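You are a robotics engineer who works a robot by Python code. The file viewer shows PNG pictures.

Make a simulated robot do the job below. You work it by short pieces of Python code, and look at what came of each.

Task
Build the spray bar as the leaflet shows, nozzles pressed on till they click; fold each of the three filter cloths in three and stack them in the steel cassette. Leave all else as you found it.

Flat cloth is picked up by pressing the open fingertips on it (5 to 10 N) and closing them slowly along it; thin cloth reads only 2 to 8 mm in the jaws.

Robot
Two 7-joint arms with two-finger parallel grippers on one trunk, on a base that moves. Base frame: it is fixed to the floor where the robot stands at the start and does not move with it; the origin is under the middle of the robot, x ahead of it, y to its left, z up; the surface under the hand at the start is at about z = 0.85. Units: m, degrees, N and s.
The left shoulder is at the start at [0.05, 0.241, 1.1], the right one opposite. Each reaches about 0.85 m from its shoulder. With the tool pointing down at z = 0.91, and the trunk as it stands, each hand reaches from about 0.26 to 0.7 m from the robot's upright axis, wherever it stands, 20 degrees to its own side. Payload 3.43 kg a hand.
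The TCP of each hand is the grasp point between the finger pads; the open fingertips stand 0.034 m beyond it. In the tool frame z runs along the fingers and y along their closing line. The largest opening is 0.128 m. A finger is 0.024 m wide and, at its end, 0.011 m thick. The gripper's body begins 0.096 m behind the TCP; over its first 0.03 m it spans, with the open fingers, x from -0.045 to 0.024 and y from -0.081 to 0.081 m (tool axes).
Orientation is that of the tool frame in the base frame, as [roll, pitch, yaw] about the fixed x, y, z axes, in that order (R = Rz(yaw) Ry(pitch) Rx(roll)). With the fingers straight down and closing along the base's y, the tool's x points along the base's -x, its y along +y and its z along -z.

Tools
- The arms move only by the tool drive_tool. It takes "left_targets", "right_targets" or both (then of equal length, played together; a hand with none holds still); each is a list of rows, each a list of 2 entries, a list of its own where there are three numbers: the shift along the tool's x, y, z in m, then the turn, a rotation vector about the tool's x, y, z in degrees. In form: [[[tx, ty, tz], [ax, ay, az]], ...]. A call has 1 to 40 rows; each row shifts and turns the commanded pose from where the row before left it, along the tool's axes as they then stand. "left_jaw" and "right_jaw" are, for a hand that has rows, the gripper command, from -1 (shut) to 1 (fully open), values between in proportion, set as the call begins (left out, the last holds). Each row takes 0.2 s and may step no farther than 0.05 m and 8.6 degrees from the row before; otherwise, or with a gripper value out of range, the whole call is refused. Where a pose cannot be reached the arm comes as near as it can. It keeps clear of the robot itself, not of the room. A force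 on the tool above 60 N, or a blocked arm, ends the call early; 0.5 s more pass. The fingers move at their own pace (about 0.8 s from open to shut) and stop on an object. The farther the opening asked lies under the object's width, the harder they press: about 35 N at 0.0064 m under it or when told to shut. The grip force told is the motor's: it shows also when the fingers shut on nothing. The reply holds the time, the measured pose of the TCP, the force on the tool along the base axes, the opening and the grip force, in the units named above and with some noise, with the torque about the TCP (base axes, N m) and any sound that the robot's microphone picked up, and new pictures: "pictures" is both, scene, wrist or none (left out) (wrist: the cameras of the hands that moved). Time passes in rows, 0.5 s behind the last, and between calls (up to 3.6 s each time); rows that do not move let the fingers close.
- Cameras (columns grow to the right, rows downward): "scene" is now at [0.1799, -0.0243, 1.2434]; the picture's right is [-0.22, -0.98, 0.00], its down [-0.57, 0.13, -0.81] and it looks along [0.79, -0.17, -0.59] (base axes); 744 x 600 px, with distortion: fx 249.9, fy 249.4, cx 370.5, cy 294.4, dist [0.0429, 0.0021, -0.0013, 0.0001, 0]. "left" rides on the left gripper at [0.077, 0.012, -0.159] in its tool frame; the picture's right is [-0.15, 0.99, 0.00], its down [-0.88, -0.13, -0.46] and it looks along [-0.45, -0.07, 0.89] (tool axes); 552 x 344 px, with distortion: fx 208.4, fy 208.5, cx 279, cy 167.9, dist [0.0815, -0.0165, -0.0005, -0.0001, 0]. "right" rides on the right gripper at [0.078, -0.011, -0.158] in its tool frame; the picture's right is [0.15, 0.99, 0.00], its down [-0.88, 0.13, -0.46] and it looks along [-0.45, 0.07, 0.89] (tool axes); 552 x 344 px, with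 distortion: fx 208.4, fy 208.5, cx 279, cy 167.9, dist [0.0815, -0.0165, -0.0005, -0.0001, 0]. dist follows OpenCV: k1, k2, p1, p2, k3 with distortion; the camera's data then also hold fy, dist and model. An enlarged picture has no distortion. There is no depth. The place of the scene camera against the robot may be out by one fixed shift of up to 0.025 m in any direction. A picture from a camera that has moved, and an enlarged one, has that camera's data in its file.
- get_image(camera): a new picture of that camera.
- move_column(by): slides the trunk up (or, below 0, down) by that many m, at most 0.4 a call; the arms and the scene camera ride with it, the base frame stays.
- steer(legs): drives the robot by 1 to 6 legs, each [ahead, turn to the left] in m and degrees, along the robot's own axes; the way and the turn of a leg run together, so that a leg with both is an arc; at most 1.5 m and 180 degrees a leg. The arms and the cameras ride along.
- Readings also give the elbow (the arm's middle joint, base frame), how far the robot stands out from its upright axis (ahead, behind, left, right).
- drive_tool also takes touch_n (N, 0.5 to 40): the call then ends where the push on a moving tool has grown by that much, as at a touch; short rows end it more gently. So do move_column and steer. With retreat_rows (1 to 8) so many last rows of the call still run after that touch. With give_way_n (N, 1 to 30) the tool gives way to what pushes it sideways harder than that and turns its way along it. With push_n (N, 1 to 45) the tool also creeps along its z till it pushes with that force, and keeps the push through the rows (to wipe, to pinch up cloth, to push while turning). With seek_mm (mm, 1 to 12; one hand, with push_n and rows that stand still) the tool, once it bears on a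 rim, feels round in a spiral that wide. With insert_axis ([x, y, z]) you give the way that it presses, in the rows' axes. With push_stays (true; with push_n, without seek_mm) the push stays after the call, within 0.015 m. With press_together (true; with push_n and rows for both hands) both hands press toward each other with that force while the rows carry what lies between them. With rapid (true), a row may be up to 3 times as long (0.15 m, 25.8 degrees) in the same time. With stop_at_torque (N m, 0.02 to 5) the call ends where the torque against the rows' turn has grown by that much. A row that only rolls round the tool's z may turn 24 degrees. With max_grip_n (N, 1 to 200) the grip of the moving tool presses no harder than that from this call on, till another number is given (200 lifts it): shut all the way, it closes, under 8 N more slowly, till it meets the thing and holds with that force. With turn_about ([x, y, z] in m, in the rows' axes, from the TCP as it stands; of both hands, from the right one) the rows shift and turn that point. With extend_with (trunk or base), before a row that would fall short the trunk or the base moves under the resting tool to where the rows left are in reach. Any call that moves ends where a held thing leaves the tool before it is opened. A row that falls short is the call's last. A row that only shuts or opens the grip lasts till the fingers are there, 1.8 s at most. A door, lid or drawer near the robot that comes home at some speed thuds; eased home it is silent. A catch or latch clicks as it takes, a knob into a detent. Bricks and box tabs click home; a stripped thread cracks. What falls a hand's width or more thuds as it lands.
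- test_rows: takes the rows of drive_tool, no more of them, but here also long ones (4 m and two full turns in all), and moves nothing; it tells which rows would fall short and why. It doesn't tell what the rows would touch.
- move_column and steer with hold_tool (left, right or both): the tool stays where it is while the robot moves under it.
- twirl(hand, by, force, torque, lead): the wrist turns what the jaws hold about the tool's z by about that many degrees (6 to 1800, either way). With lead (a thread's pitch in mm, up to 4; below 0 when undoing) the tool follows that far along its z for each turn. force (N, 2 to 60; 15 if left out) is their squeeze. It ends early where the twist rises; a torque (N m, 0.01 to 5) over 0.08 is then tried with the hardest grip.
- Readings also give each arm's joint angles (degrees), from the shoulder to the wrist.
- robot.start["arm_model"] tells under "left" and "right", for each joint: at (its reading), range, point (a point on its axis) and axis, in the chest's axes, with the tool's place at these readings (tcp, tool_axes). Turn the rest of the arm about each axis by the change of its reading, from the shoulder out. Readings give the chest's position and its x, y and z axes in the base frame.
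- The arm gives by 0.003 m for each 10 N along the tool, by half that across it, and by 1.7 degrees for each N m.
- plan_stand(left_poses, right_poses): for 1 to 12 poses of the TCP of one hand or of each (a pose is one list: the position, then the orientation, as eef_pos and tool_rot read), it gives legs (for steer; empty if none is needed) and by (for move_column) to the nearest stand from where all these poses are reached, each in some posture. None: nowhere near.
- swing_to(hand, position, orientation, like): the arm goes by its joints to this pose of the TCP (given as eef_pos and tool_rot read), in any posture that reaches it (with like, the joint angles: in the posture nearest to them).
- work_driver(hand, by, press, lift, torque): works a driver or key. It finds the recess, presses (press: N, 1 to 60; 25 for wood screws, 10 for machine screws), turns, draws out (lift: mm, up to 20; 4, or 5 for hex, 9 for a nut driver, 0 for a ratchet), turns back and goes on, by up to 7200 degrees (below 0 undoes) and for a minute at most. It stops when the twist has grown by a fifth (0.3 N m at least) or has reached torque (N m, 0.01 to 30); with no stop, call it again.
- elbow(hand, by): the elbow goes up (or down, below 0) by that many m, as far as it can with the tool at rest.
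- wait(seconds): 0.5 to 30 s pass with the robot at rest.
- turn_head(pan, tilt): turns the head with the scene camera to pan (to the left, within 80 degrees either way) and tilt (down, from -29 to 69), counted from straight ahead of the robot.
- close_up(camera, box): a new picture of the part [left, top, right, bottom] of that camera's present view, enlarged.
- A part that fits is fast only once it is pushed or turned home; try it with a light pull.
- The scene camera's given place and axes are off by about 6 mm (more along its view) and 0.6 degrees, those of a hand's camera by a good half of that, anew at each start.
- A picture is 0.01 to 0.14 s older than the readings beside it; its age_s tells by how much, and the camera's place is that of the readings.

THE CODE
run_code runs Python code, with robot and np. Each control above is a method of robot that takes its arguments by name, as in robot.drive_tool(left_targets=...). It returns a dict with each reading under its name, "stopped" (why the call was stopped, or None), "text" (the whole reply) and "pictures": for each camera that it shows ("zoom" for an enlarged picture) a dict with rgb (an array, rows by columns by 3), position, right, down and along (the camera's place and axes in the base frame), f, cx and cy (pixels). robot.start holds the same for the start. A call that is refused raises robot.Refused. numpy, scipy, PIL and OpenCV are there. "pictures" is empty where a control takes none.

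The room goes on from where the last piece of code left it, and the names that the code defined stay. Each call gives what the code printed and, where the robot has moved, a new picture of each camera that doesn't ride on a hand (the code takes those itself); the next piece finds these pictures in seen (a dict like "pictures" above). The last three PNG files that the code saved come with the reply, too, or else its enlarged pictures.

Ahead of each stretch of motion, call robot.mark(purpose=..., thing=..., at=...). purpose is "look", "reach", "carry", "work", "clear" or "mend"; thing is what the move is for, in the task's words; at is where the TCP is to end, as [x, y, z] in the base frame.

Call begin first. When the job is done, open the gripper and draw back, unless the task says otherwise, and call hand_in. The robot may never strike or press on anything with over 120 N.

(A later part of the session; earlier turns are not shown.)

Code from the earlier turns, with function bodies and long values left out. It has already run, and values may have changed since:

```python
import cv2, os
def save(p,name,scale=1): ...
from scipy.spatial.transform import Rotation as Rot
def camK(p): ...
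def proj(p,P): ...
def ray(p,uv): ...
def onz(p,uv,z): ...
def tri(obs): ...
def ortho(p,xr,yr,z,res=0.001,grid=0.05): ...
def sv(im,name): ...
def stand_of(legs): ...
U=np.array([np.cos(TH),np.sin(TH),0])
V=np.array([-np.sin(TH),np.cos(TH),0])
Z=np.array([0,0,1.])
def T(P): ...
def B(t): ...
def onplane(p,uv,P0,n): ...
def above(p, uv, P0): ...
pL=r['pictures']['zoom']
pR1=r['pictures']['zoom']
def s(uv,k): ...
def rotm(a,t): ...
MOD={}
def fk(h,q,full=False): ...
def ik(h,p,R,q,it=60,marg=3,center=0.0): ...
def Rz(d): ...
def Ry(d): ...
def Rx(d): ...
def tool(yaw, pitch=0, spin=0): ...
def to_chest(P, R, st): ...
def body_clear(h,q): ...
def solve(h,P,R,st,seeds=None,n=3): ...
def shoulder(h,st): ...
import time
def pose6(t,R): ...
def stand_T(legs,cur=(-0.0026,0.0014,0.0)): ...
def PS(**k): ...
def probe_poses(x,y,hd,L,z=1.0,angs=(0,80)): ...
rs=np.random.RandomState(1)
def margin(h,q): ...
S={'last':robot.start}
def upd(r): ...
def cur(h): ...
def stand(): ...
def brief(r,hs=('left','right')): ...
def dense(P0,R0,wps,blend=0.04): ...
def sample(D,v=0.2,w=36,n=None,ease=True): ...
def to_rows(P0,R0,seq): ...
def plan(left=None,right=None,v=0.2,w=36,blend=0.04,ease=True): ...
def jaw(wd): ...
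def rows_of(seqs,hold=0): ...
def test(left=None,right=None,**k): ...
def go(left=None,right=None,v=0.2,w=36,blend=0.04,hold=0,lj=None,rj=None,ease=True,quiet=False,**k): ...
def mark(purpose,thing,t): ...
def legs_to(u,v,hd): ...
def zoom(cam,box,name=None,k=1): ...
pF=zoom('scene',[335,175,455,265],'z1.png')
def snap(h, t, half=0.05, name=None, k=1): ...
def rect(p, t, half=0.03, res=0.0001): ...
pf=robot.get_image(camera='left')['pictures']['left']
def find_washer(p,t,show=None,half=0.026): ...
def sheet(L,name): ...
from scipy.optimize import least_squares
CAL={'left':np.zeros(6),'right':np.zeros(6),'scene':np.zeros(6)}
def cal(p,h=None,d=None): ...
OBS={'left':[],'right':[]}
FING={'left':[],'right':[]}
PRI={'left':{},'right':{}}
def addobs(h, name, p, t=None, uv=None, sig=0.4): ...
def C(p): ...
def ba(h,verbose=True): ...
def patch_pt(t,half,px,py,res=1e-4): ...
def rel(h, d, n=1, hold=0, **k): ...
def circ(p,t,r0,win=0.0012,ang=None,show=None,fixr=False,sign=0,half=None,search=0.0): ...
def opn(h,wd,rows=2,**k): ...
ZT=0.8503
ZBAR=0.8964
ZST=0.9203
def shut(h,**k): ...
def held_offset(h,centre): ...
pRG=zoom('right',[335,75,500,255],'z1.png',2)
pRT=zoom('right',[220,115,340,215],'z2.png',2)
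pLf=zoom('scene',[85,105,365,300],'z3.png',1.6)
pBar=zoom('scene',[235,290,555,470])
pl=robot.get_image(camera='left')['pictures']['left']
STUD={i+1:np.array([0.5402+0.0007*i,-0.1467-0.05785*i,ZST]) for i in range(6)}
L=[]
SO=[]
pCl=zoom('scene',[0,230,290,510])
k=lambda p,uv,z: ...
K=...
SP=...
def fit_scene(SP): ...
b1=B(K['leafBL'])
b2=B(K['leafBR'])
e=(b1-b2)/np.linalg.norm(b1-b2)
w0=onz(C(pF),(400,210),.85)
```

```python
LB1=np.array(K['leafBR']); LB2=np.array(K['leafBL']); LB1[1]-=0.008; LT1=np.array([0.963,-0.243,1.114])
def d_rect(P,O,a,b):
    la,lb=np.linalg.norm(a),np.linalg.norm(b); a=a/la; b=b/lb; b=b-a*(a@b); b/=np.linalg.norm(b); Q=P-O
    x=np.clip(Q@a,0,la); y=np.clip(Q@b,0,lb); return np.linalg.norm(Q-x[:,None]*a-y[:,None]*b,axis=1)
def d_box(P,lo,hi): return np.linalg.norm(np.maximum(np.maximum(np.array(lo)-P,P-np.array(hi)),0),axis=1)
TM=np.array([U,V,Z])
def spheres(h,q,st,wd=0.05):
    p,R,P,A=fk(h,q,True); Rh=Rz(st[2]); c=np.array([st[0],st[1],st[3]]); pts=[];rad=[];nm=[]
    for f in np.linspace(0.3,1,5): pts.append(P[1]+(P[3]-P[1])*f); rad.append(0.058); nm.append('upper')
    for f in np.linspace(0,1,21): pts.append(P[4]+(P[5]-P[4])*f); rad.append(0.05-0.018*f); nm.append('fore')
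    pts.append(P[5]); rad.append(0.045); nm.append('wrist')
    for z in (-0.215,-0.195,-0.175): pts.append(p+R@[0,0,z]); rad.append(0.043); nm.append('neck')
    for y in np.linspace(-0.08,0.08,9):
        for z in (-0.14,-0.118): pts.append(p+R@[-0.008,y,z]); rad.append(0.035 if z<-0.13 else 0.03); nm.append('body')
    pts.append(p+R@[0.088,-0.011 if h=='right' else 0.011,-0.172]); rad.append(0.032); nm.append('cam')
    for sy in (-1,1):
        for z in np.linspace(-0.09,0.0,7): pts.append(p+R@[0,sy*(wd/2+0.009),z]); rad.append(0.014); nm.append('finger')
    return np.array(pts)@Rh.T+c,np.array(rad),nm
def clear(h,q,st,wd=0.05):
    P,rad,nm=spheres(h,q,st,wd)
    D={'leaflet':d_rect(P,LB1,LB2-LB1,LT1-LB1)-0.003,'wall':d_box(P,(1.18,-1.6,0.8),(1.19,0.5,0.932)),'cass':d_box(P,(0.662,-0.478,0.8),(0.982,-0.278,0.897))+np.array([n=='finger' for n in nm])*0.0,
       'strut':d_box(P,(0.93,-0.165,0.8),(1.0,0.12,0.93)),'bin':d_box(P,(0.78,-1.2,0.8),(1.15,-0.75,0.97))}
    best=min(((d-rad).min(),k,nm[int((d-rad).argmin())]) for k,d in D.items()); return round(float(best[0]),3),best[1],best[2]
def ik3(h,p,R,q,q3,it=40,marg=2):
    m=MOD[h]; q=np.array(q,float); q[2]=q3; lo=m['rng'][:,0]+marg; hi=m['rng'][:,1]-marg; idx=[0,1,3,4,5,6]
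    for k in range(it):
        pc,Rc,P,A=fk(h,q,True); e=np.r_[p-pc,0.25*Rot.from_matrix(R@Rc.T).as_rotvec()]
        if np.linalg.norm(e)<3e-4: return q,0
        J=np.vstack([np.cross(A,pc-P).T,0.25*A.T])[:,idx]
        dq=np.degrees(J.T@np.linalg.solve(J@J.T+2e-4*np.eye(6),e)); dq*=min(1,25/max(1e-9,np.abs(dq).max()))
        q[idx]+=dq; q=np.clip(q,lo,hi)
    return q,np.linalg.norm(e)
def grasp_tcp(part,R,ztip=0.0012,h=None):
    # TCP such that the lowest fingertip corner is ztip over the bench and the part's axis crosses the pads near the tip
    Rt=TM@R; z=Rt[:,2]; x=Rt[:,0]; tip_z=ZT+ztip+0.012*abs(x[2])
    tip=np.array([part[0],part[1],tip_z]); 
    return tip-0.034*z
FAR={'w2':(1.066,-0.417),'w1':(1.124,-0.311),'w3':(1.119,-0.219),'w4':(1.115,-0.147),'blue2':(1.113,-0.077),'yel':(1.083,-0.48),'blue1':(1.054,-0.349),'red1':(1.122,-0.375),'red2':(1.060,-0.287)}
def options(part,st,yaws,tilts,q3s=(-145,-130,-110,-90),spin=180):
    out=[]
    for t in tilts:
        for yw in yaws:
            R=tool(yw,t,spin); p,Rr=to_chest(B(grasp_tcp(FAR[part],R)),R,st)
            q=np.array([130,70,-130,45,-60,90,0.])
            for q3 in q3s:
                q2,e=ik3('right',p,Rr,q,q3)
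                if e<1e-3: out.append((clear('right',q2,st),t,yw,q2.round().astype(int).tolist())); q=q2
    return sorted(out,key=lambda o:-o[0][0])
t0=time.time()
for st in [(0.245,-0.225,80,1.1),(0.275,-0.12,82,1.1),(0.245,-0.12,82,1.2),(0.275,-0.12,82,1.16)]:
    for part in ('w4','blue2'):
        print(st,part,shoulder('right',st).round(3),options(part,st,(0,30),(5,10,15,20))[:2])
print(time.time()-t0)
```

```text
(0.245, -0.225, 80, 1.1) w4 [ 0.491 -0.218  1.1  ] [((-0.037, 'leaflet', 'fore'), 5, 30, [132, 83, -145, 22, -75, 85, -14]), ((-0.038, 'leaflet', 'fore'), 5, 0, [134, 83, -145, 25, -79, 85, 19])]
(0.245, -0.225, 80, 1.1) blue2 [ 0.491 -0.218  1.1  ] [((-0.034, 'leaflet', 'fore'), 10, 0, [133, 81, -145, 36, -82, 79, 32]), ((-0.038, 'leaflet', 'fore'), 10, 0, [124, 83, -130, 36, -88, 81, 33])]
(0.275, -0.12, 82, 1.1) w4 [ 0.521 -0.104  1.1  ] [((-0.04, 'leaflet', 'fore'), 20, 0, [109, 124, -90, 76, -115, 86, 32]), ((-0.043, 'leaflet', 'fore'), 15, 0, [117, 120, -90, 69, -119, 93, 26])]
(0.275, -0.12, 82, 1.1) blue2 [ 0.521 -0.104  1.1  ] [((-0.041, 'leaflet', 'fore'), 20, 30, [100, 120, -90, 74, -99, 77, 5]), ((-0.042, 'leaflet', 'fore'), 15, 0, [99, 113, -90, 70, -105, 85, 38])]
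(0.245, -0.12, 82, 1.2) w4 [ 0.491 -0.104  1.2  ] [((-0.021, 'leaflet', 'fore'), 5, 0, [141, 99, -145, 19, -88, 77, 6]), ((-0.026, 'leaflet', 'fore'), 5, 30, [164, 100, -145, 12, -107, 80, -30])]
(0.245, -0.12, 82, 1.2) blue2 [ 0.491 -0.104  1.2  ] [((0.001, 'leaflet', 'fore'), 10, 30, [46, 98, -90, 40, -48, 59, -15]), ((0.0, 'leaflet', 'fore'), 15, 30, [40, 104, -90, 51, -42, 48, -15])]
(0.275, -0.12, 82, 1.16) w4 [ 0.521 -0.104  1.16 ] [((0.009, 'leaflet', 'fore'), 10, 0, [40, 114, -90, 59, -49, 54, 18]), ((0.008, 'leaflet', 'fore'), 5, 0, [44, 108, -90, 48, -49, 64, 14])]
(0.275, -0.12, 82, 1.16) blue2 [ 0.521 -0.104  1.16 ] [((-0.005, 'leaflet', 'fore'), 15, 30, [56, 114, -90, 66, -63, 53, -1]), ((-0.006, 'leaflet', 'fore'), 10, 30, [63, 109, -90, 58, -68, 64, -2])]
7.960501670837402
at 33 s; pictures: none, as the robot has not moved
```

```python
def PS(**k):
    r=robot.plan_stand(**k); return (stand_T(r['legs'],S['last']['robot x, y, heading']),r['by']) if r['legs'] is not None else None
found=set(); t0=time.time()
while time.time()-t0<90:
    v=rs.uniform(-0.4,0.3); mode=rs.randint(3); z=rs.choice([0.9,1.0,1.15,1.3])
    if mode==0: k_=dict(right_poses=[pose6((rs.uniform(1.0,1.15),v,z),tool(rs.uniform(-30,60),rs.uniform(0,15),180))])
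    else:
        hd=rs.uniform(15,110); c=B([rs.uniform(0.25,0.36),v,0]); k_=probe_poses(c[0],c[1],hd+7.7,rs.uniform(0.5,0.57),z=z)
    r=PS(**k_)
    if r: found.add(r[0]+(r[1],))
by={}
for u,v,h,b_ in found:
    if u>0.245: by.setdefault((h,b_),[]).append((v,u))
for h in sorted(by): print(h,[(round(v,2),u) for v,u in sorted(by[h])])
```

```text
(9.2, 0.1) [(0.14, 0.278)]
(24.2, 0.0) [(-0.15, 0.247), (-0.01, 0.263)]
(24.2, 0.1) [(-0.15, 0.247), (-0.01, 0.263), (0.07, 0.27)]
(54.2, -0.1) [(-0.15, 0.247)]
(84.2, -0.1) [(0.07, 0.27), (0.14, 0.278)]
(84.2, 0.0) [(-0.15, 0.247), (-0.08, 0.255)]
(84.2, 0.1) [(-0.15, 0.247), (-0.08, 0.255)]
at 33 s; pictures: scene
```

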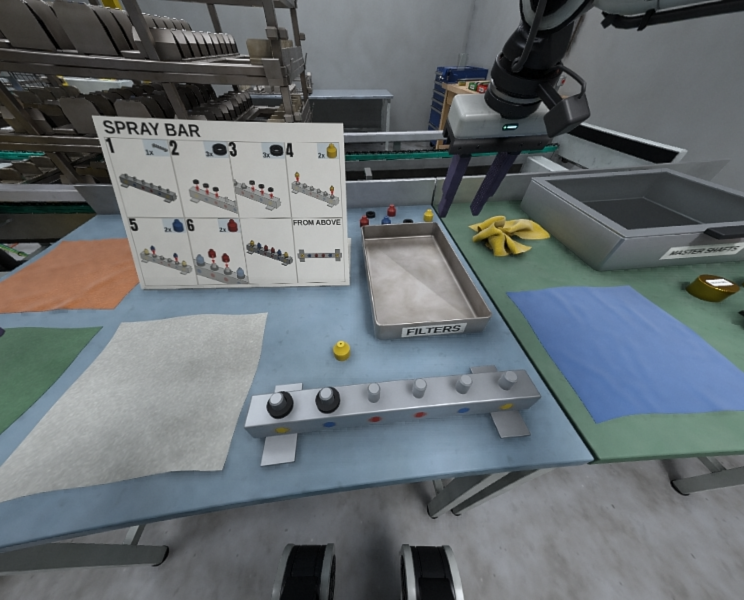

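```python
def ik_sw(h,p,R,q,elb_dir,it=60,marg=2,gain=1.0):
    # IK that also turns the elbow toward elb_dir (chest axes)
    m=MOD[h]; q=np.array(q,float); lo=m['rng'][:,0]+marg; hi=m['rng'][:,1]-marg
    def f(q):
        pc,Rc,P,A=fk(h,q,True); a=P[5]-P[1]; a/=np.linalg.norm(a); e=P[3]-P[1]; e-=a*(e@a); e/=np.linalg.norm(e); d=elb_dir-a*(elb_dir@a); d=d/np.linalg.norm(d)
        return np.r_[p-pc,0.25*Rot.from_matrix(R@Rc.T).as_rotvec(),0.003*gain*(e-d)]
    so=least_squares(f,np.clip(q,lo+.01,hi-.01),bounds=(lo,hi),x_scale=30,max_nfev=it); return so.x,np.linalg.norm(so.fun[:6])
SEEDS=[np.array([20,112,-40,50,-20,60,10.]),np.array([165,70,-140,45,-60,80,0.]),np.array([50,100,-90,50,-50,60,10.])]
def options2(part,st,yaws,tilts,spin=180,dirs=((0,0,1.),)):
    out=[]
    for t in tilts:
        for yw in yaws:
            R=tool(yw,t,spin); p,Rr=to_chest(B(grasp_tcp(FAR[part],R)),R,st)
            if np.linalg.norm(p-0.236*Rr[:,2]-[0.05,-0.2411,0])>0.607: continue
            for d in dirs:
              for q in SEEDS[:2]:
                q2,e=ik_sw('right',p,Rr,q,Rz(-st[2])@np.array(d),it=30)
                if e<1e-3: out.append((clear('right',q2,st),t,yw,q2.round().astype(int).tolist()))
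    return sorted(out,key=lambda o:-o[0][0])
t0=time.time()
for st in [(0.25,-0.2,84,1.22),(0.25,-0.1,84,1.22),(0.265,-0.15,84,1.16),(0.265,-0.15,84,1.22)]:
    for part in ('w4','blue2'):
        o=options2(part,st,(0,35),(5,10,15,20)); print(st,part,shoulder('right',st).round(3))
        for x in o[:3]: print('    ',x)
        print('    branch2',[x for x in o if x[3][0]>120][:1])
print(time.time()-t0)
```

```text
(0.25, -0.2, 84, 1.22) w4 [ 0.495 -0.175  1.22 ]
     ((0.016, 'leaflet', 'fore'), 10, 0, [-38, 104, -51, 43, -1, 48, 3])
     ((0.015, 'leaflet', 'fore'), 10, 35, [-35, 101, -55, 38, 7, 53, -39])
     ((0.014, 'leaflet', 'fore'), 10, 35, [-3, 98, -69, 38, -15, 53, -31])
    branch2 []
(0.25, -0.2, 84, 1.22) blue2 [ 0.495 -0.175  1.22 ]
     ((0.012, 'leaflet', 'fore'), 10, 35, [-55, 104, -29, 36, 0, 53, -29])
     ((0.011, 'leaflet', 'fore'), 10, 0, [-50, 103, -23, 39, -22, 52, 18])
     ((0.011, 'leaflet', 'fore'), 15, 35, [-41, 108, -47, 48, 10, 42, -36])
    branch2 []
(0.25, -0.1, 84, 1.22) w4 [ 0.495 -0.075  1.22 ]
     ((0.014, 'leaflet', 'fore'), 10, 0, [6, 100, -96, 40, 2, 50, -8])
     ((0.013, 'leaflet', 'fore'), 10, 0, [26, 101, -106, 40, -12, 50, -3])
     ((0.009, 'leaflet', 'fore'), 10, 35, [32, 97, -122, 31, 8, 58, -49])
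    branch2 []
(0.25, -0.1, 84, 1.22) blue2 [ 0.495 -0.075  1.22 ]
     ((0.015, 'leaflet', 'fore'), 10, 0, [-26, 103, -63, 44, 0, 47, 0])
     ((0.014, 'leaflet', 'fore'), 10, 0, [-9, 102, -70, 44, -13, 48, 5])
     ((0.014, 'leaflet', 'fore'), 10, 35, [-19, 100, -71, 39, 8, 53, -42])
    branch2 []
(0.265, -0.15, 84, 1.16) w4 [ 0.51  -0.125  1.16 ]
     ((0.016, 'leaflet', 'fore'), 10, 0, [-9, 113, -80, 55, 1, 48, -3])
     ((0.016, 'leaflet', 'fore'), 10, 35, [-3, 110, -87, 50, 8, 53, -44])
     ((0.015, 'leaflet', 'fore'), 5, 0, [-12, 108, -77, 42, 0, 60, -2])
    branch2 []
(0.265, -0.15, 84, 1.16) blue2 [ 0.51  -0.125  1.16 ]
     ((0.016, 'leaflet', 'fore'), 10, 35, [-20, 113, -68, 52, 7, 51, -37])
     ((0.014, 'leaflet', 'fore'), 5, 0, [-31, 110, -57, 43, 0, 60, 5])
     ((0.014, 'leaflet', 'fore'), 5, 35, [-29, 109, -59, 41, 3, 61, -33])
    branch2 []
(0.265, -0.15, 84, 1.22) w4 [ 0.51  -0.125  1.22 ]
     ((0.022, 'leaflet', 'fore'), 5, 0, [-23, 100, -66, 38, 0, 56, -2])
     ((0.022, 'leaflet', 'fore'), 10, 0, [-14, 105, -76, 51, 1, 44, -3])
     ((0.022, 'leaflet', 'fore'), 10, 35, [-5, 103, -85, 46, 8, 49, -45])
    branch2 []
(0.265, -0.15, 84, 1.22) blue2 [ 0.51  -0.125  1.22 ]
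     ((0.022, 'leaflet', 'fore'), 10, 35, [-31, 106, -58, 48, 7, 47, -37])
     ((0.021, 'leaflet', 'fore'), 5, 0, [-46, 103, -39, 38, -5, 56, 7])
     ((0.02, 'leaflet', 'fore'), 5, 35, [-46, 102, -40, 36, -1, 58, -32])
    branch2 []
19.56321382522583
at 33 s; pictures: none, as the robot has not moved
```

```python
SEEDS=[np.array([110,60,-90,45,-60,80,0.]),np.array([140,70,-130,45,-60,80,0.])]
t0=time.time()
for st in [(0.241,-0.225,50,1.1),(0.241,-0.225,65,1.1),(0.25,-0.28,70,1.1)]:
    for part in ('w3','w4','blue2'):
        o=options2(part,st,(30,45,60,75),(25,35,45,55),dirs=((0,-1,0.),(0,-1,0.7))); print(st,part,shoulder('right',st).round(3))
        for t in (25,35,45,55):
            for x in [x for x in o if x[1]==t][:1]: print('    ',x)
print(time.time()-t0)
```

```text
(0.241, -0.225, 50, 1.1) w3 [ 0.458 -0.342  1.1  ]
     ((0.033, 'wall', 'finger'), 25, 45, [90, 67, -90, 43, -81, 67, -21])
     ((0.037, 'wall', 'finger'), 35, 45, [81, 77, -83, 58, -81, 54, -17])
     ((0.039, 'leaflet', 'body'), 45, 45, [57, 84, -62, 68, -79, 41, -18])
     ((0.019, 'cass', 'body'), 55, 30, [27, 89, -41, 85, -121, 25, 38])
(0.241, -0.225, 50, 1.1) w4 [ 0.458 -0.342  1.1  ]
     ((-0.015, 'leaflet', 'fore'), 25, 45, [90, 58, -90, 40, -84, 66, -15])
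     ((0.024, 'strut', 'body'), 35, 60, [85, 65, -86, 42, -70, 59, -39])
     ((0.021, 'strut', 'body'), 45, 60, [75, 72, -77, 53, -64, 48, -42])
     ((0.025, 'strut', 'body'), 55, 60, [56, 76, -61, 58, -54, 39, -52])
(0.241, -0.225, 50, 1.1) blue2 [ 0.458 -0.342  1.1  ]
     ((-0.04, 'leaflet', 'fore'), 25, 30, [104, 43, -134, 35, -59, 55, 6])
     ((-0.024, 'leaflet', 'fore'), 35, 60, [86, 55, -87, 36, -72, 58, -35])
     ((0.002, 'strut', 'body'), 45, 60, [79, 64, -81, 50, -69, 46, -35])
     ((-0.01, 'strut', 'body'), 55, 75, [76, 56, -79, 23, -39, 60, -77])
(0.241, -0.225, 65, 1.1) w3 [ 0.481 -0.282  1.1  ]
     ((0.033, 'wall', 'finger'), 25, 45, [88, 94, -88, 56, -82, 66, -20])
     ((0.037, 'wall', 'finger'), 35, 45, [98, 103, -99, 67, -80, 55, -20])
     ((0.039, 'leaflet', 'body'), 45, 45, [102, 110, -105, 74, -77, 42, -23])
     ((0.019, 'cass', 'body'), 55, 30, [89, 114, -105, 91, -115, 22, 30])
(0.241, -0.225, 65, 1.1) w4 [ 0.481 -0.282  1.1  ]
     ((0.004, 'leaflet', 'fore'), 25, 60, [91, 84, -91, 45, -76, 69, -36])
     ((0.024, 'strut', 'body'), 35, 60, [119, 93, -121, 56, -70, 58, -38])
     ((0.021, 'strut', 'body'), 45, 60, [108, 100, -113, 63, -60, 48, -44])
     ((0.025, 'strut', 'body'), 55, 60, [117, 106, -122, 66, -51, 40, -55])
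(0.241, -0.225, 65, 1.1) blue2 [ 0.481 -0.282  1.1  ]
     ((-0.038, 'leaflet', 'fore'), 25, 45, [126, 73, -145, 52, -66, 56, -9])
     ((-0.013, 'leaflet', 'fore'), 35, 75, [82, 76, -82, 34, -61, 68, -59])
     ((0.002, 'strut', 'body'), 45, 60, [126, 92, -134, 63, -63, 42, -36])
     ((-0.01, 'strut', 'body'), 55, 75, [31, 84, -41, 44, -31, 54, -77])
(0.25, -0.28, 70, 1.1) w3 [ 0.494 -0.315  1.1  ]
     ((0.033, 'wall', 'finger'), 25, 45, [89, 99, -89, 61, -84, 66, -13])
     ((0.037, 'wall', 'finger'), 35, 45, [96, 107, -97, 72, -84, 54, -12])
     ((0.039, 'leaflet', 'body'), 45, 45, [100, 114, -103, 80, -84, 41, -13])
     ((0.019, 'cass', 'body'), 55, 30, [105, 120, -111, 95, -125, 32, 34])
(0.25, -0.28, 70, 1.1) w4 [ 0.494 -0.315  1.1  ]
     ((0.017, 'leaflet', 'fore'), 25, 75, [91, 81, -91, 34, -70, 75, -55])
     ((0.024, 'strut', 'body'), 35, 60, [107, 97, -107, 61, -74, 57, -30])
     ((0.021, 'strut', 'body'), 45, 60, [105, 104, -109, 68, -67, 45, -36])
     ((0.025, 'strut', 'body'), 55, 60, [113, 109, -117, 72, -58, 36, -47])
(0.25, -0.28, 70, 1.1) blue2 [ 0.494 -0.315  1.1  ]
     ((-0.039, 'leaflet', 'fore'), 25, 30, [126, 76, -140, 59, -84, 58, 21])
     ((0.001, 'leaflet', 'fore'), 35, 75, [77, 81, -78, 40, -64, 65, -52])
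     ((0.002, 'strut', 'body'), 45, 60, [122, 96, -127, 67, -72, 42, -27])
     ((-0.01, 'strut', 'body'), 55, 75, [127, 92, -145, 51, -23, 47, -76])
90.24842977523804
at 33 s; pictures: none, as the robot has not moved
```

```python
print('gusset',T(onplane(pRG,s((650,528),2),B((0.9965,-0.1617,0)),V)),T(onplane(pRG,s((645,297),2),B((0.9965,-0.1617,0)),V)))
FING['right']+=[((1,-1,0.0501),pRT,np.array(s((340,139),2)),0.25),((1,1,0.0501),pRT,np.array(s((722,195),2)),0.25)]
def turn_to(hd,hold='right'):
    t0=S['last']['clock']; r=upd(robot.steer(legs=[[0.0,float(hd-stand()[2])]],**({'hold_tool':hold} if hold else {})))
    brief(r,['right']); print('  stand',np.round(stand(),4),'took',round(r['clock']-t0,1),r['stands out']); return r
mark('reach','washer behind the cassette (turn the base)',(0.82,-0.45,1.03))
r=turn_to(50)
pr=robot.get_image(camera='right')['pictures']['right']; pr['hand']='right'; pr['tcp']=cur('right'); save(pr,'z1.png',2)
```

```text
gusset [ 0.9686 -0.1617  0.9451] [ 0.9122 -0.1617  0.8554]
t=39.0
  R T=[ 0.8197 -0.4516  1.0303] zT=[ 0.342 -0.001 -0.94 ] F=[0.9 0.3 0.4] w=0.0501 g=0.3 q=[151, 87, -123, 113, -93, 103, -129]
  cut short: leg 1
  stand [ 0.2414 -0.225  29.3     1.101 ] took 5.7 [0.43, 0.28, 0.61, 0.61]
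at 39 s; pictures: scene, z1.png
```

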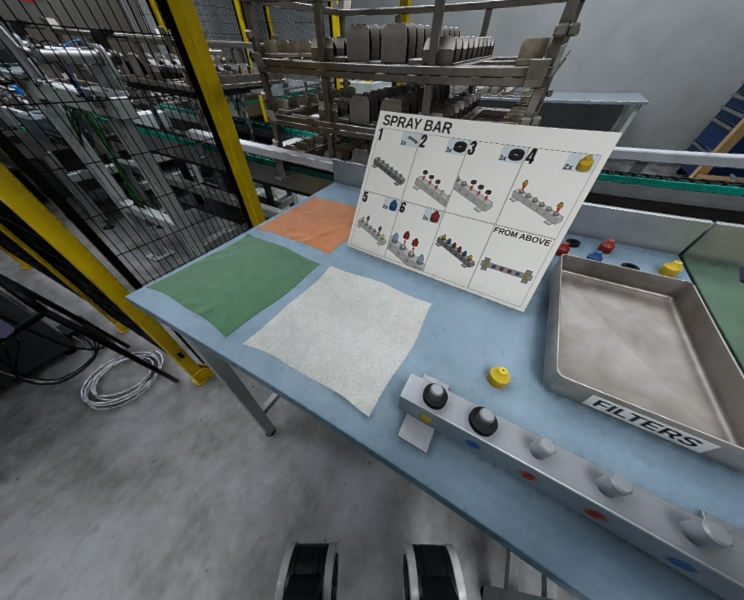

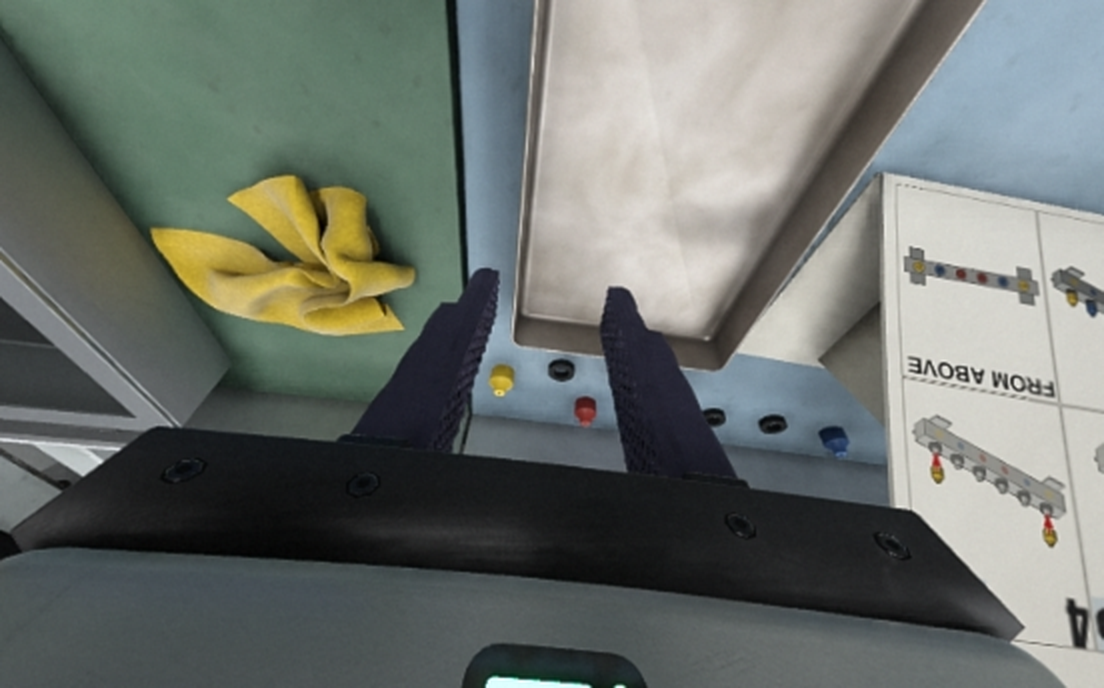

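```python
print(r['text']); print(r['stopped']); print([k for k in r.keys()])
```

```text
clock: 39.0
left_eef_pos: [0.2827, 0.2654, 1.0399]
left_tool_rot: [179.8, -0.2, -47.4]
left_wrist_force: [-0.5, -1.3, -0.1]
left_wrist_torque: [0.03, 0.04, -0.03]
left_gripper_width: 0.0501
left_grasp_force: 0.0
left_joint angles: [151.6, 81.8, -116.7, 125.4, -62.0, 112.8, -37.1]
left_elbow: [0.011, 0.298, 1.151]
right_eef_pos: [0.8728, -0.3377, 1.0303]
right_tool_rot: [-179.9, 20.0, -172.1]
right_wrist_force: [0.9, 0.4, 0.4]
right_wrist_torque: [0.07, 0.27, -0.09]
right_gripper_width: 0.0501
right_grasp_force: 0.3
right_joint angles: [151.2, 87.3, -123.3, 112.8, -93.1, 102.8, -128.7]
right_elbow: [0.66, -0.585, 1.123]
trunk travel left (down, up): [-0.272, 0.129]
robot x, y, heading: [0.2669, -0.1913, 37.0]
stands out: [0.43, 0.28, 0.61, 0.61]
chest position: [0.2694, -0.1906, 1.101]
chest axes: [[0.799, 0.6013, 0.0], [-0.6013, 0.799, 0.0], [0.0, 0.0, 1.0]]
head pan, tilt: [0.0, 44.9]
cut short: leg 1
None
['stopped', 'text', 'clock', 'left_eef_pos', 'left_tool_rot', 'left_wrist_force', 'left_wrist_torque', 'left_gripper_width', 'left_grasp_force', 'left_joint angles', 'left_elbow', 'right_eef_pos', 'right_tool_rot', 'right_wrist_force', 'right_wrist_torque', 'right_gripper_width', 'right_grasp_force', 'right_joint angles', 'right_elbow', 'trunk travel left (down, up)', 'robot x, y, heading', 'stands out', 'chest position', 'chest axes', 'head pan, tilt', 'cut short', 'pictures']
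at 39 s; pictures: none, as the robot has not moved
```

```python
def grasp_tcp(part,R,zc=0.0015,a=0.005):
    # the lower fingertip corner zc over the bench; the part's axis crosses the tip edge a from that corner
    Rt=TM@R; z=Rt[:,2]; x=Rt[:,0]*(1 if Rt[2,0]>=0 else -1)
    if abs(x[2])<0.05: a=0.012
    tip=np.array([part[0],part[1],ZT+zc+a*x[2]])+x*(0.012-a)
    return tip-0.034*z
def sim(h,wps,st=None,q=None,wd=0.05,**k):
    # follow the planned rows with the arm model, least joint motion; tell the least room to the things on the bench
    st=st or stand(); q=np.array(q if q is not None else S['last'][h+'_joint angles'],float); sq=plan(**{h:wps},**k)[h]; worst=(9,)
    for P,R in sq:
        p,Rr=to_chest(P,R,st); q,e=ik(h,p,Rr,q,marg=1); c=clear(h,q,st,wd)+(T(P).round(3).tolist(),round(float(e),4)); worst=min(worst,c)
    print('rows',len(sq),'least room',worst,'end q',q.round().astype(int).tolist(),'err',round(float(e),4)); return q
Rg=tool(20,25,180); g=grasp_tcp(FAR['w2'],Rg); print(g)
W=[((0.93,-0.44,1.01),tool(10,22,-80),0.06),(g+[0,0,0.075],Rg)]
sim('right',W); test(right=W)
```

```text
[ 1.0585 -0.4197  0.8877]
rows 24 least room (0.061, 'cass', 'finger', [1.017, -0.426, 0.978], 0.0) end q [117, 55, -127, 51, -69, 64, 0] err 0.0001
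every row is in reach
at 39 s; pictures: scene
```

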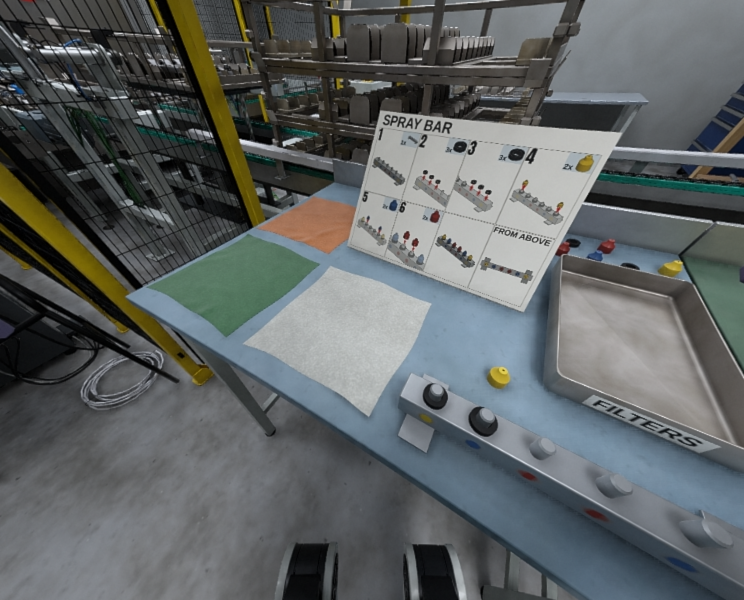

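```python
ZN=0.8818
def ptop(n): return (*FAR[n],0.8548 if n[0]=='w' else ZN)
V0={n:snap('right',ptop(n),0.03) for n in ('w2','red1','yel','w4','blue2')}
mark('reach','washer',g)
r=go(right=W,rj=0.046)
pr=robot.get_image(camera='right')['pictures']['right']; pr['hand']='right'; pr['tcp']=cur('right'); save(pr,'z1.png',2)
V1={n:snap('right',ptop(n),0.03) for n in ('w2','red1','yel','blue1','red2','w1','w3')}
sheet([rect(V0[n],ptop(n),0.022,0.00015)[0] for n in V0],'z2.png'); sheet([rect(V1[n],ptop(n),0.022,0.0002)[0] for n in V1],'z3.png')
```

```text
t=44.2
  R T=[ 1.058  -0.4196  0.9626] zT=[ 0.399  0.144 -0.906] F=[ 0.3 -0.4 -0.4] w=0.0459 g=0.1 q=[114, 56, -120, 51, -74, 66, 1]
  right joints allow a turn about the tool's z of: [170.0, -170.0]
at 44 s; pictures: scene, z1.png, z2.png, z3.png
```

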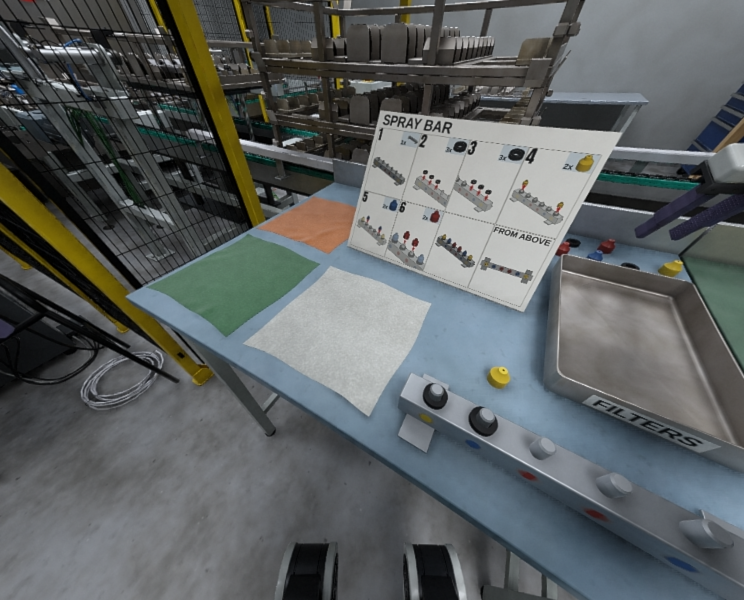

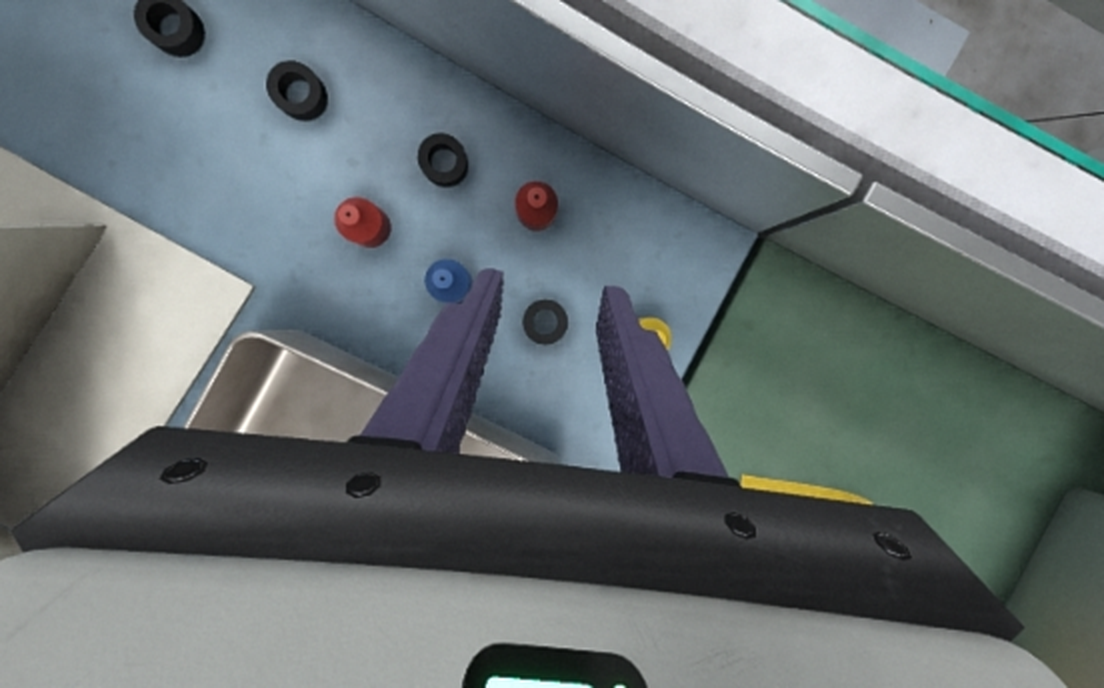

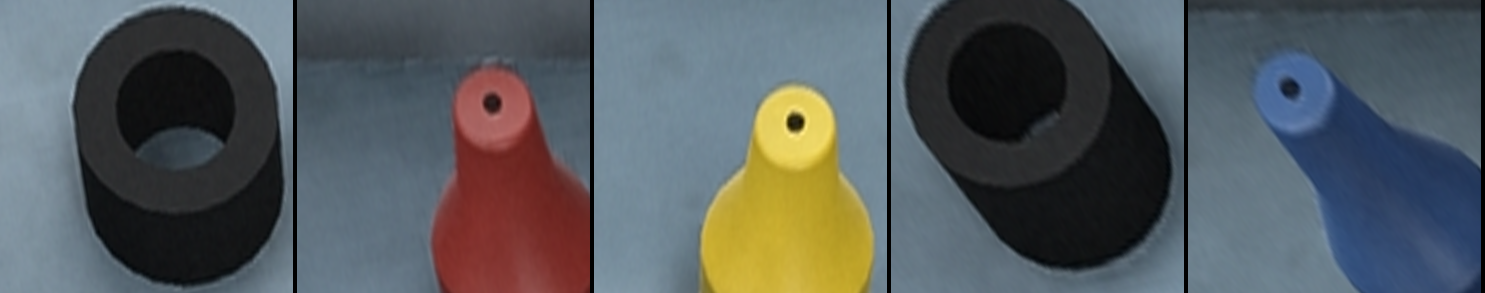

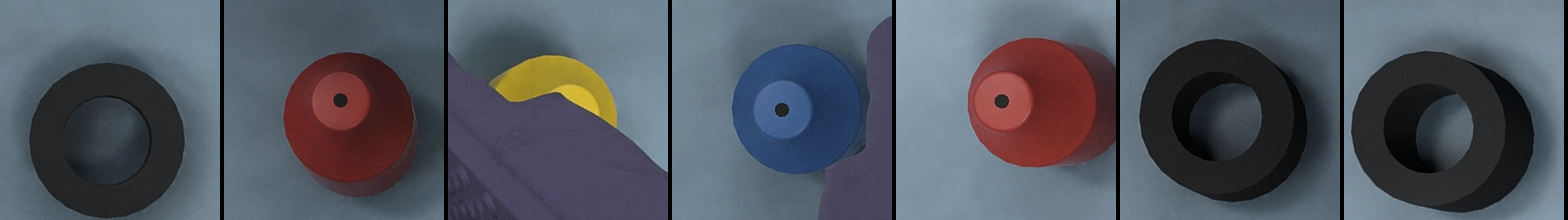

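```python
ZW=0.8593
def find_hole(p,t,search=0.009,show=None):
    return circ(p,t,0.00145,win=0.0006,search=search,sign=1,show=show,half=search+0.004)
def find_wtop(p,t,search=0.006,show=None):
    a=find_washer(p,(t[0],t[1],t[2]-0.0045))[0]; a[2]=t[2]
    return circ(p,a,0.00875,search=0.002,show=show,half=0.018)
V1['w4']=snap('right',ptop('w4'),0.03)
L=[]
for VV in (V0,V1):
    for n,p in VV.items():
        if VV is V1 and n=='yel' or (VV is V0 and n=='w4'): continue
        a=find_wtop(p,(*FAR[n],ZW),show=L) if n[0]=='w' else find_hole(p,(*FAR[n],ZN),0.011,L)
        print(n,a); addobs('right',n,p,a[0],sig=0.7 if VV is V0 else 0.4); PRI['right'][n]=(ZW,0.7) if n[0]=='w' else (ZN,1.5)
tcp0=(np.array(robot.start['right_eef_pos']),Rot.from_euler('xyz',robot.start['right_tool_rot'],degrees=True).as_matrix()); pR1['tcp']=tcp0
FING['right']+=[((1,1,0.1281),pR1,np.array(s((685,103),1.5)),0.3),((-1,1,0.1281),pR1,np.array(s((657,199),1.5)),0.4),((1,-1,0.1281),pR1,np.array(s((84,17),1.5)),0.3),((-1,-1,0.1281),pR1,np.array(s((84,124),1.5)),0.4)]
XR=ba('right'); sheet(L[:5],'z1.png'); sheet(L[5:],'z2.png')
```

```text
w2 (array([ 1.0713, -0.4189,  0.8593]), np.float64(0.00896), 0.27)
red1 (array([ 1.1284, -0.3823,  0.8818]), np.float64(0.00144), 1.0)
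yel (array([ 1.0866, -0.4882,  0.8818]), np.float64(0.0014), 1.0)
blue2 (array([ 1.1217, -0.0703,  0.8818]), np.float64(0.00151), 0.71)
w2 (array([ 1.0598, -0.416 ,  0.8593]), np.float64(0.00857), 0.92)
red1 (array([ 1.1239, -0.3763,  0.8818]), np.float64(0.00141), 1.0)
blue1 (array([ 1.054 , -0.349 ,  0.8818]), np.float64(0.00141), 1.0)
red2 (array([ 1.0617, -0.2862,  0.8818]), np.float64(0.00143), 1.0)
w1 (array([ 1.1217, -0.3099,  0.8593]), np.float64(0.00886), 0.95)
w3 (array([ 1.1144, -0.2169,  0.8593]), np.float64(0.00884), 0.97)
w4 (array([ 1.1079, -0.1561,  0.8593]), np.float64(0.00899), 0.29)
cal [ 3.2  -1.12  6.18 -0.18 -0.    0.01  0.94  0.15 -0.04] sd [0.48 0.76 1.22 0.15 0.11 0.13] cost 20.6 n 17
  blue1 [ 1.0572 -0.3528  0.8818] [0.5 0.6 1.5]
  blue2 [ 1.1137 -0.0767  0.8818] [2.9 3.5 1.5]
  red1 [ 1.1261 -0.3793  0.8792] [0.6 0.5 1.1]
  red2 [ 1.0647 -0.2913  0.8818] [0.6 1.  1.5]
  w1 [ 1.1235 -0.3143  0.8593] [0.6 0.8 0.7]
  w2 [ 1.063  -0.4179  0.8601] [0.4 0.4 0.6]
  w3 [ 1.1164 -0.2231  0.8593] [0.7 1.3 0.7]
  w4 [ 1.11   -0.1634  0.8593] [0.8 1.6 0.7]
  yel [ 1.0799 -0.4844  0.8818] [2.7 0.8 1.5]
at 44 s; pictures: z1.png
```

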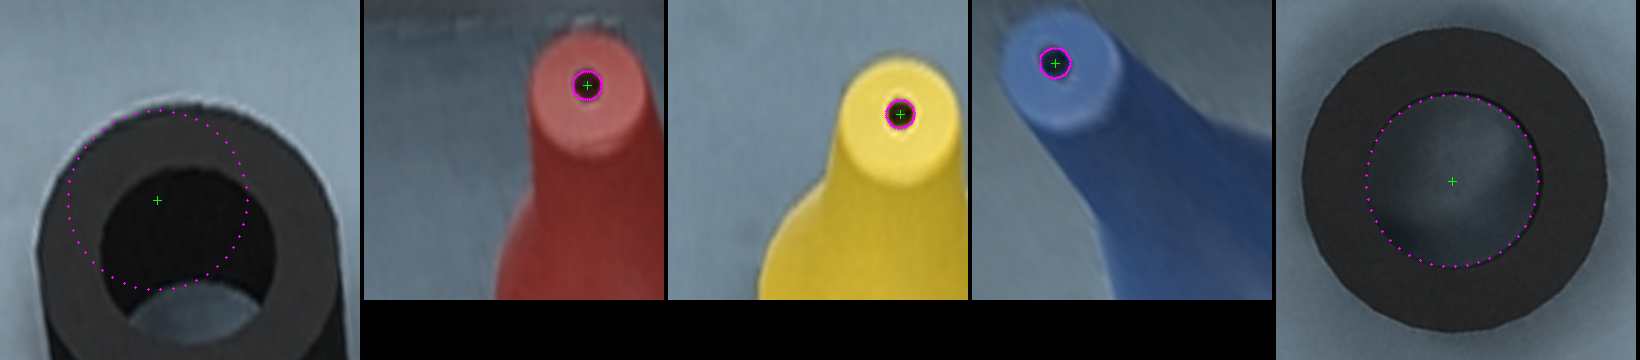

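```python
OBS['right']=[o for o in OBS['right'] if not ((o[0]=='w2' and o[1] is V0['w2']) or o[0]=='w4')]
def find_wtop(p,t,search=0.006,show=None):
    # both rims of the top face must fit
    t=np.array(t,float); half=0.016+search+0.002; im,Uu,Vv=rect(p,t,half); g=cv2.GaussianBlur(im.astype(np.float32),(0,0),2)
    G=np.sqrt(np.sqrt((cv2.Sobel(g,cv2.CV_32F,1,0)**2+cv2.Sobel(g,cv2.CV_32F,0,1)**2).sum(2))); G=np.minimum(G,4)
    k=np.zeros((321,321),np.float32); cv2.circle(k,(160,160),88,1.5,2); cv2.circle(k,(160,160),150,1,2)
    m=cv2.matchTemplate(G,k-k.mean(),cv2.TM_CCORR); i,j=np.unravel_index(m.argmax(),m.shape)
    a=np.array([Uu[i+160,j+160],Vv[i+160,j+160],t[2]])
    c1=circ(p,a,0.00875,win=0.0006,show=show,half=0.018); c2=circ(p,a,0.015,win=0.0006,half=0.018)
    w1,w2=c1[2]**2+1e-6,c2[2]**2+1e-6
    return (c1[0]*w1+c2[0]*w2)/(w1+w2),c1[1:],c2[1:]
L=[]
for n,p,t in (('w2',V0['w2'],(1.063,-0.418)),('w4',V0['w4'],(1.114,-0.15)),('w4',V1['w4'],(1.114,-0.15))):
    a=find_wtop(C(p),(*t,ZW),0.008,L); print(n,a); addobs('right',n,C(p),a[0],sig=0.6)
PRI['right'].update({n:(0.880,1.5) for n in ('red1','red2','blue1','blue2','yel')})
XR=ba('right'); sheet(L,'z1.png')
```

```text
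w2 (array([ 1.0601, -0.4196,  0.8593]), (np.float64(0.00863), 0.91), (np.float64(0.01486), 0.94))
w4 (array([ 1.1108, -0.1512,  0.8593]), (np.float64(0.00861), 0.89), (np.float64(0.01486), 0.92))
w4 (array([ 1.1139, -0.1498,  0.8593]), (np.float64(0.00866), 0.99), (np.float64(0.01489), 0.96))
cal [ 3.11 -1.31  4.92 -0.02 -0.04  0.07  1.09  0.16 -0.62] sd [0.37 0.65 1.15 0.11 0.08 0.12] cost 10.0 n 18
  blue1 [ 1.0567 -0.3523  0.88  ] [0.5 0.6 1.5]
  blue2 [ 1.1187 -0.0709  0.88  ] [2.7 3.3 1.5]
  red1 [ 1.1258 -0.3793  0.8801] [0.6 0.5 1. ]
  red2 [ 1.0642 -0.2902  0.88  ] [0.5 1.  1.5]
  w1 [ 1.1232 -0.3142  0.8593] [0.6 0.7 0.7]
  w2 [ 1.0624 -0.4187  0.8592] [0.4 0.4 0.6]
  w3 [ 1.1159 -0.2228  0.8593] [0.6 1.1 0.7]
  w4 [ 1.1133 -0.1488  0.8591] [0.8 1.3 0.6]
  yel [ 1.0848 -0.4843  0.88  ] [2.7 0.8 1.5]
at 44 s; pictures: z1.png
```

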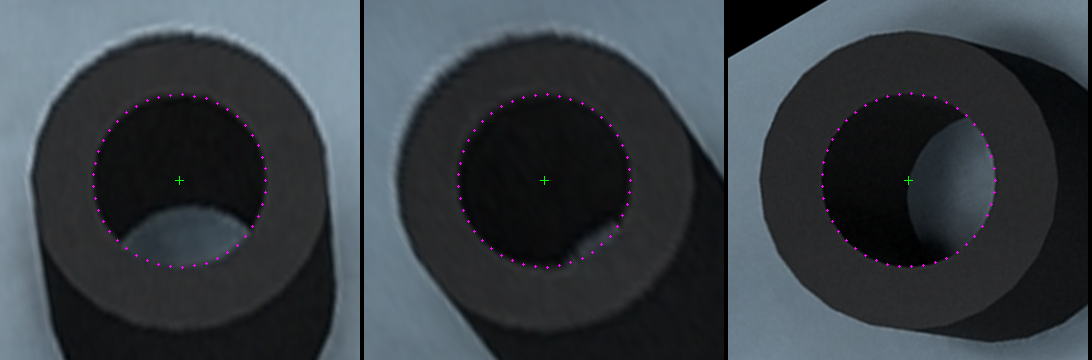

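```python
for n in XR:
    if n in FAR: FAR[n]=tuple(XR[n][:2])
ZN=0.880
g=grasp_tcp(FAR['w2'],Rg); 
r=go(right=[(g+[0,0,0.04],Rg,0.01),(g,Rg)],v=0.1)
p=snap('right',(*FAR['w2'],ZW),0.04,'z1.png',2)
a=find_wtop(C(p),(*FAR['w2'],ZW),0.004); print(a, held_offset('right',a[0]))
```

```text
t=45.7
  R T=[ 1.055  -0.4206  0.8876] zT=[ 0.397  0.145 -0.906] F=[ 1.1  0.1 -0.3] w=0.0459 g=0.0 q=[107, 58, -123, 55, -73, 56, 2]
  right joints allow a turn about the tool's z of: [170.0, -170.0]
(array([ 1.0626, -0.4179,  0.8593]), (np.float64(0.00869), 0.86), (np.float64(0.01499), 1.0)) [-0.0046  0.      0.0291]
at 46 s; pictures: scene, z1.png
```

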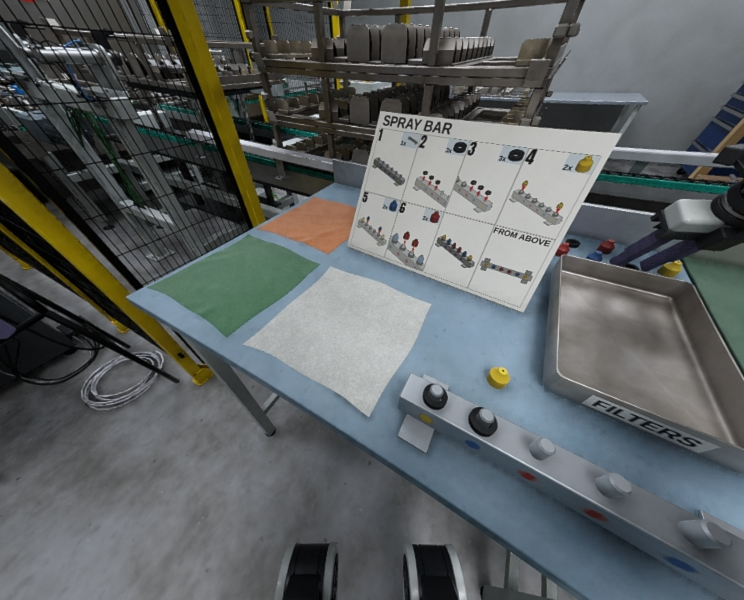

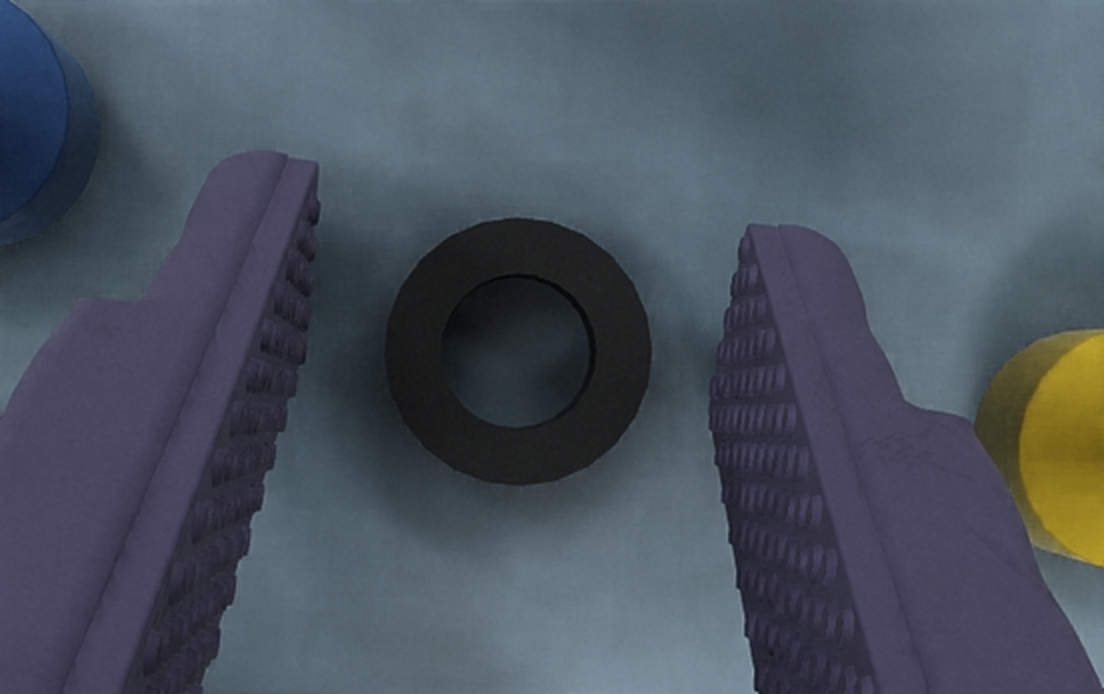

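```python
addobs('right','w2',C(p),a[0])
r=shut('right')
off=held_offset('right',(a[0][0],a[0][1],ZT)); off[1]=0; HELD=dict(off=off,R=cur('right')[1]); print(off)
def yawed(R,d): return Rz(d)@R
def tcp_for(t,R,off): return np.array(t)-TM@(R@off)
st=stand(); print(st,shoulder('right',st))
P=T(cur('right')[0])
for i in (3,4,5,6):
  for yw in (130,150,170,190):
    R=tool(yw,25,180); tg=tcp_for((*STUD[i][:2],ZBAR),R,off)
    W=[(P+[0,0,0.07],Rg,0.04),((0.8,-0.38,0.99),tool((20+yw)/2,25,180),0.1),(tg+[0,0,0.06],R,0.01),(tg,R)]
    rr=robot.test_rows(**rows_of(plan(right=W))); print(i,yw,rr['text'][:200].replace('\n',' | '),end='  '); sim('right',W)
```

```text
t=47.0
  R T=[ 1.0548 -0.4208  0.8875] zT=[ 0.399  0.144 -0.906] F=[ 1.2  0.4 -0.3] w=0.0285 g=35.5 q=[107, 58, -123, 55, -73, 56, 2]
  right joints allow a turn about the tool's z of: [170.0, -170.0]
[-0.0083  0.      0.0372]
(0.2414331070624504, -0.22497727621733565, 29.3, 1.102) [ 0.403  -0.4108  1.102 ]
3 130 every row is in reach  rows 20 least room (0.046, 'cass', 'finger', [1.055, -0.421, 0.907], 0.0) end q [129, 79, -119, 143, -61, 72, -42] err 0.0067
3 150 every row is in reach  rows 23 least room (0.046, 'cass', 'finger', [1.055, -0.421, 0.907], 0.0) end q [126, 72, -118, 138, -56, 74, -61] err 0.0
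3 170 every row is in reach  rows 26 least room (0.046, 'cass', 'finger', [1.055, -0.421, 0.907], 0.0) end q [121, 64, -115, 133, -53, 78, -79] err 0.0
3 190 every row is in reach  rows 29 least room (0.046, 'cass', 'finger', [1.055, -0.421, 0.907], 0.0) end q [118, 56, -111, 129, -52, 83, -95] err 0.0
4 130 right hand would fall short: row 19, 20 (row 19: joint 4 at its end (1 is at the shoulder); short by 0.02 m and 0.0 degrees; the last pose is in reach with the trunk moved by -0.05 m; with extend_with  rows 20 least room (0.046, 'cass', 'finger', [1.055, -0.421, 0.907], 0.0) end q [131, 96, -117, 143, -60, 86, -51] err 0.0138
4 150 every row is in reach  rows 23 least room (0.046, 'cass', 'finger', [1.055, -0.421, 0.907], 0.0) end q [130, 88, -119, 141, -57, 86, -67] err 0.0
4 170 every row is in reach  rows 26 least room (0.046, 'cass', 'finger', [1.055, -0.421, 0.907], 0.0) end q [125, 78, -117, 137, -55, 88, -84] err 0.0
4 190 every row is in reach  rows 29 least room (0.046, 'cass', 'finger', [1.055, -0.421, 0.907], 0.0) end q [121, 69, -114, 135, -54, 90, -98] err 0.0
5 130 right hand would fall short: row 20 (row 20: joint 4 at its end (1 is at the shoulder); short by 0.014 m and 0.0 degrees; the last pose is in reach with the trunk moved by -0.05 m; with extend_with th  rows 20 least room (0.046, 'cass', 'finger', [1.055, -0.421, 0.907], 0.0) end q [136, 113, -115, 143, -60, 103, -58] err 0.0091
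5 150 every row is in reach  rows 23 least room (0.046, 'cass', 'finger', [1.055, -0.421, 0.907], 0.0) end q [134, 104, -117, 142, -58, 102, -73] err 0.0
5 170 every row is in reach  rows 26 least room (0.046, 'cass', 'finger', [1.055, -0.421, 0.907], 0.0) end q [129, 93, -117, 139, -57, 100, -89] err 0.0
5 190 every row is in reach  rows 29 least room (0.046, 'cass', 'finger', [1.055, -0.421, 0.907], 0.0) end q [125, 84, -115, 138, -56, 100, -104] err 0.0
6 130 every row is in reach  rows 20 least room (0.046, 'cass', 'finger', [1.055, -0.421, 0.907], 0.0) end q [124, 124, -99, 141, -60, 110, -70] err 0.0
6 150 every row is in reach  rows 23 least room (0.046, 'cass', 'finger', [1.055, -0.421, 0.907], 0.0) end q [118, 115, -99, 139, -59, 109, -86] err 0.0
6 170 every row is in reach  rows 26 least room (0.046, 'cass', 'finger', [1.055, -0.421, 0.907], 0.0) end q [100, 106, -87, 138, -58, 107, -102] err 0.0
6 190 every row is in reach  rows 29 least room (0.046, 'cass', 'finger', [1.055, -0.421, 0.907], 0.0) end q [56, 101, -48, 139, -57, 103, -117] err 0.0
at 47 s; pictures: scene
```

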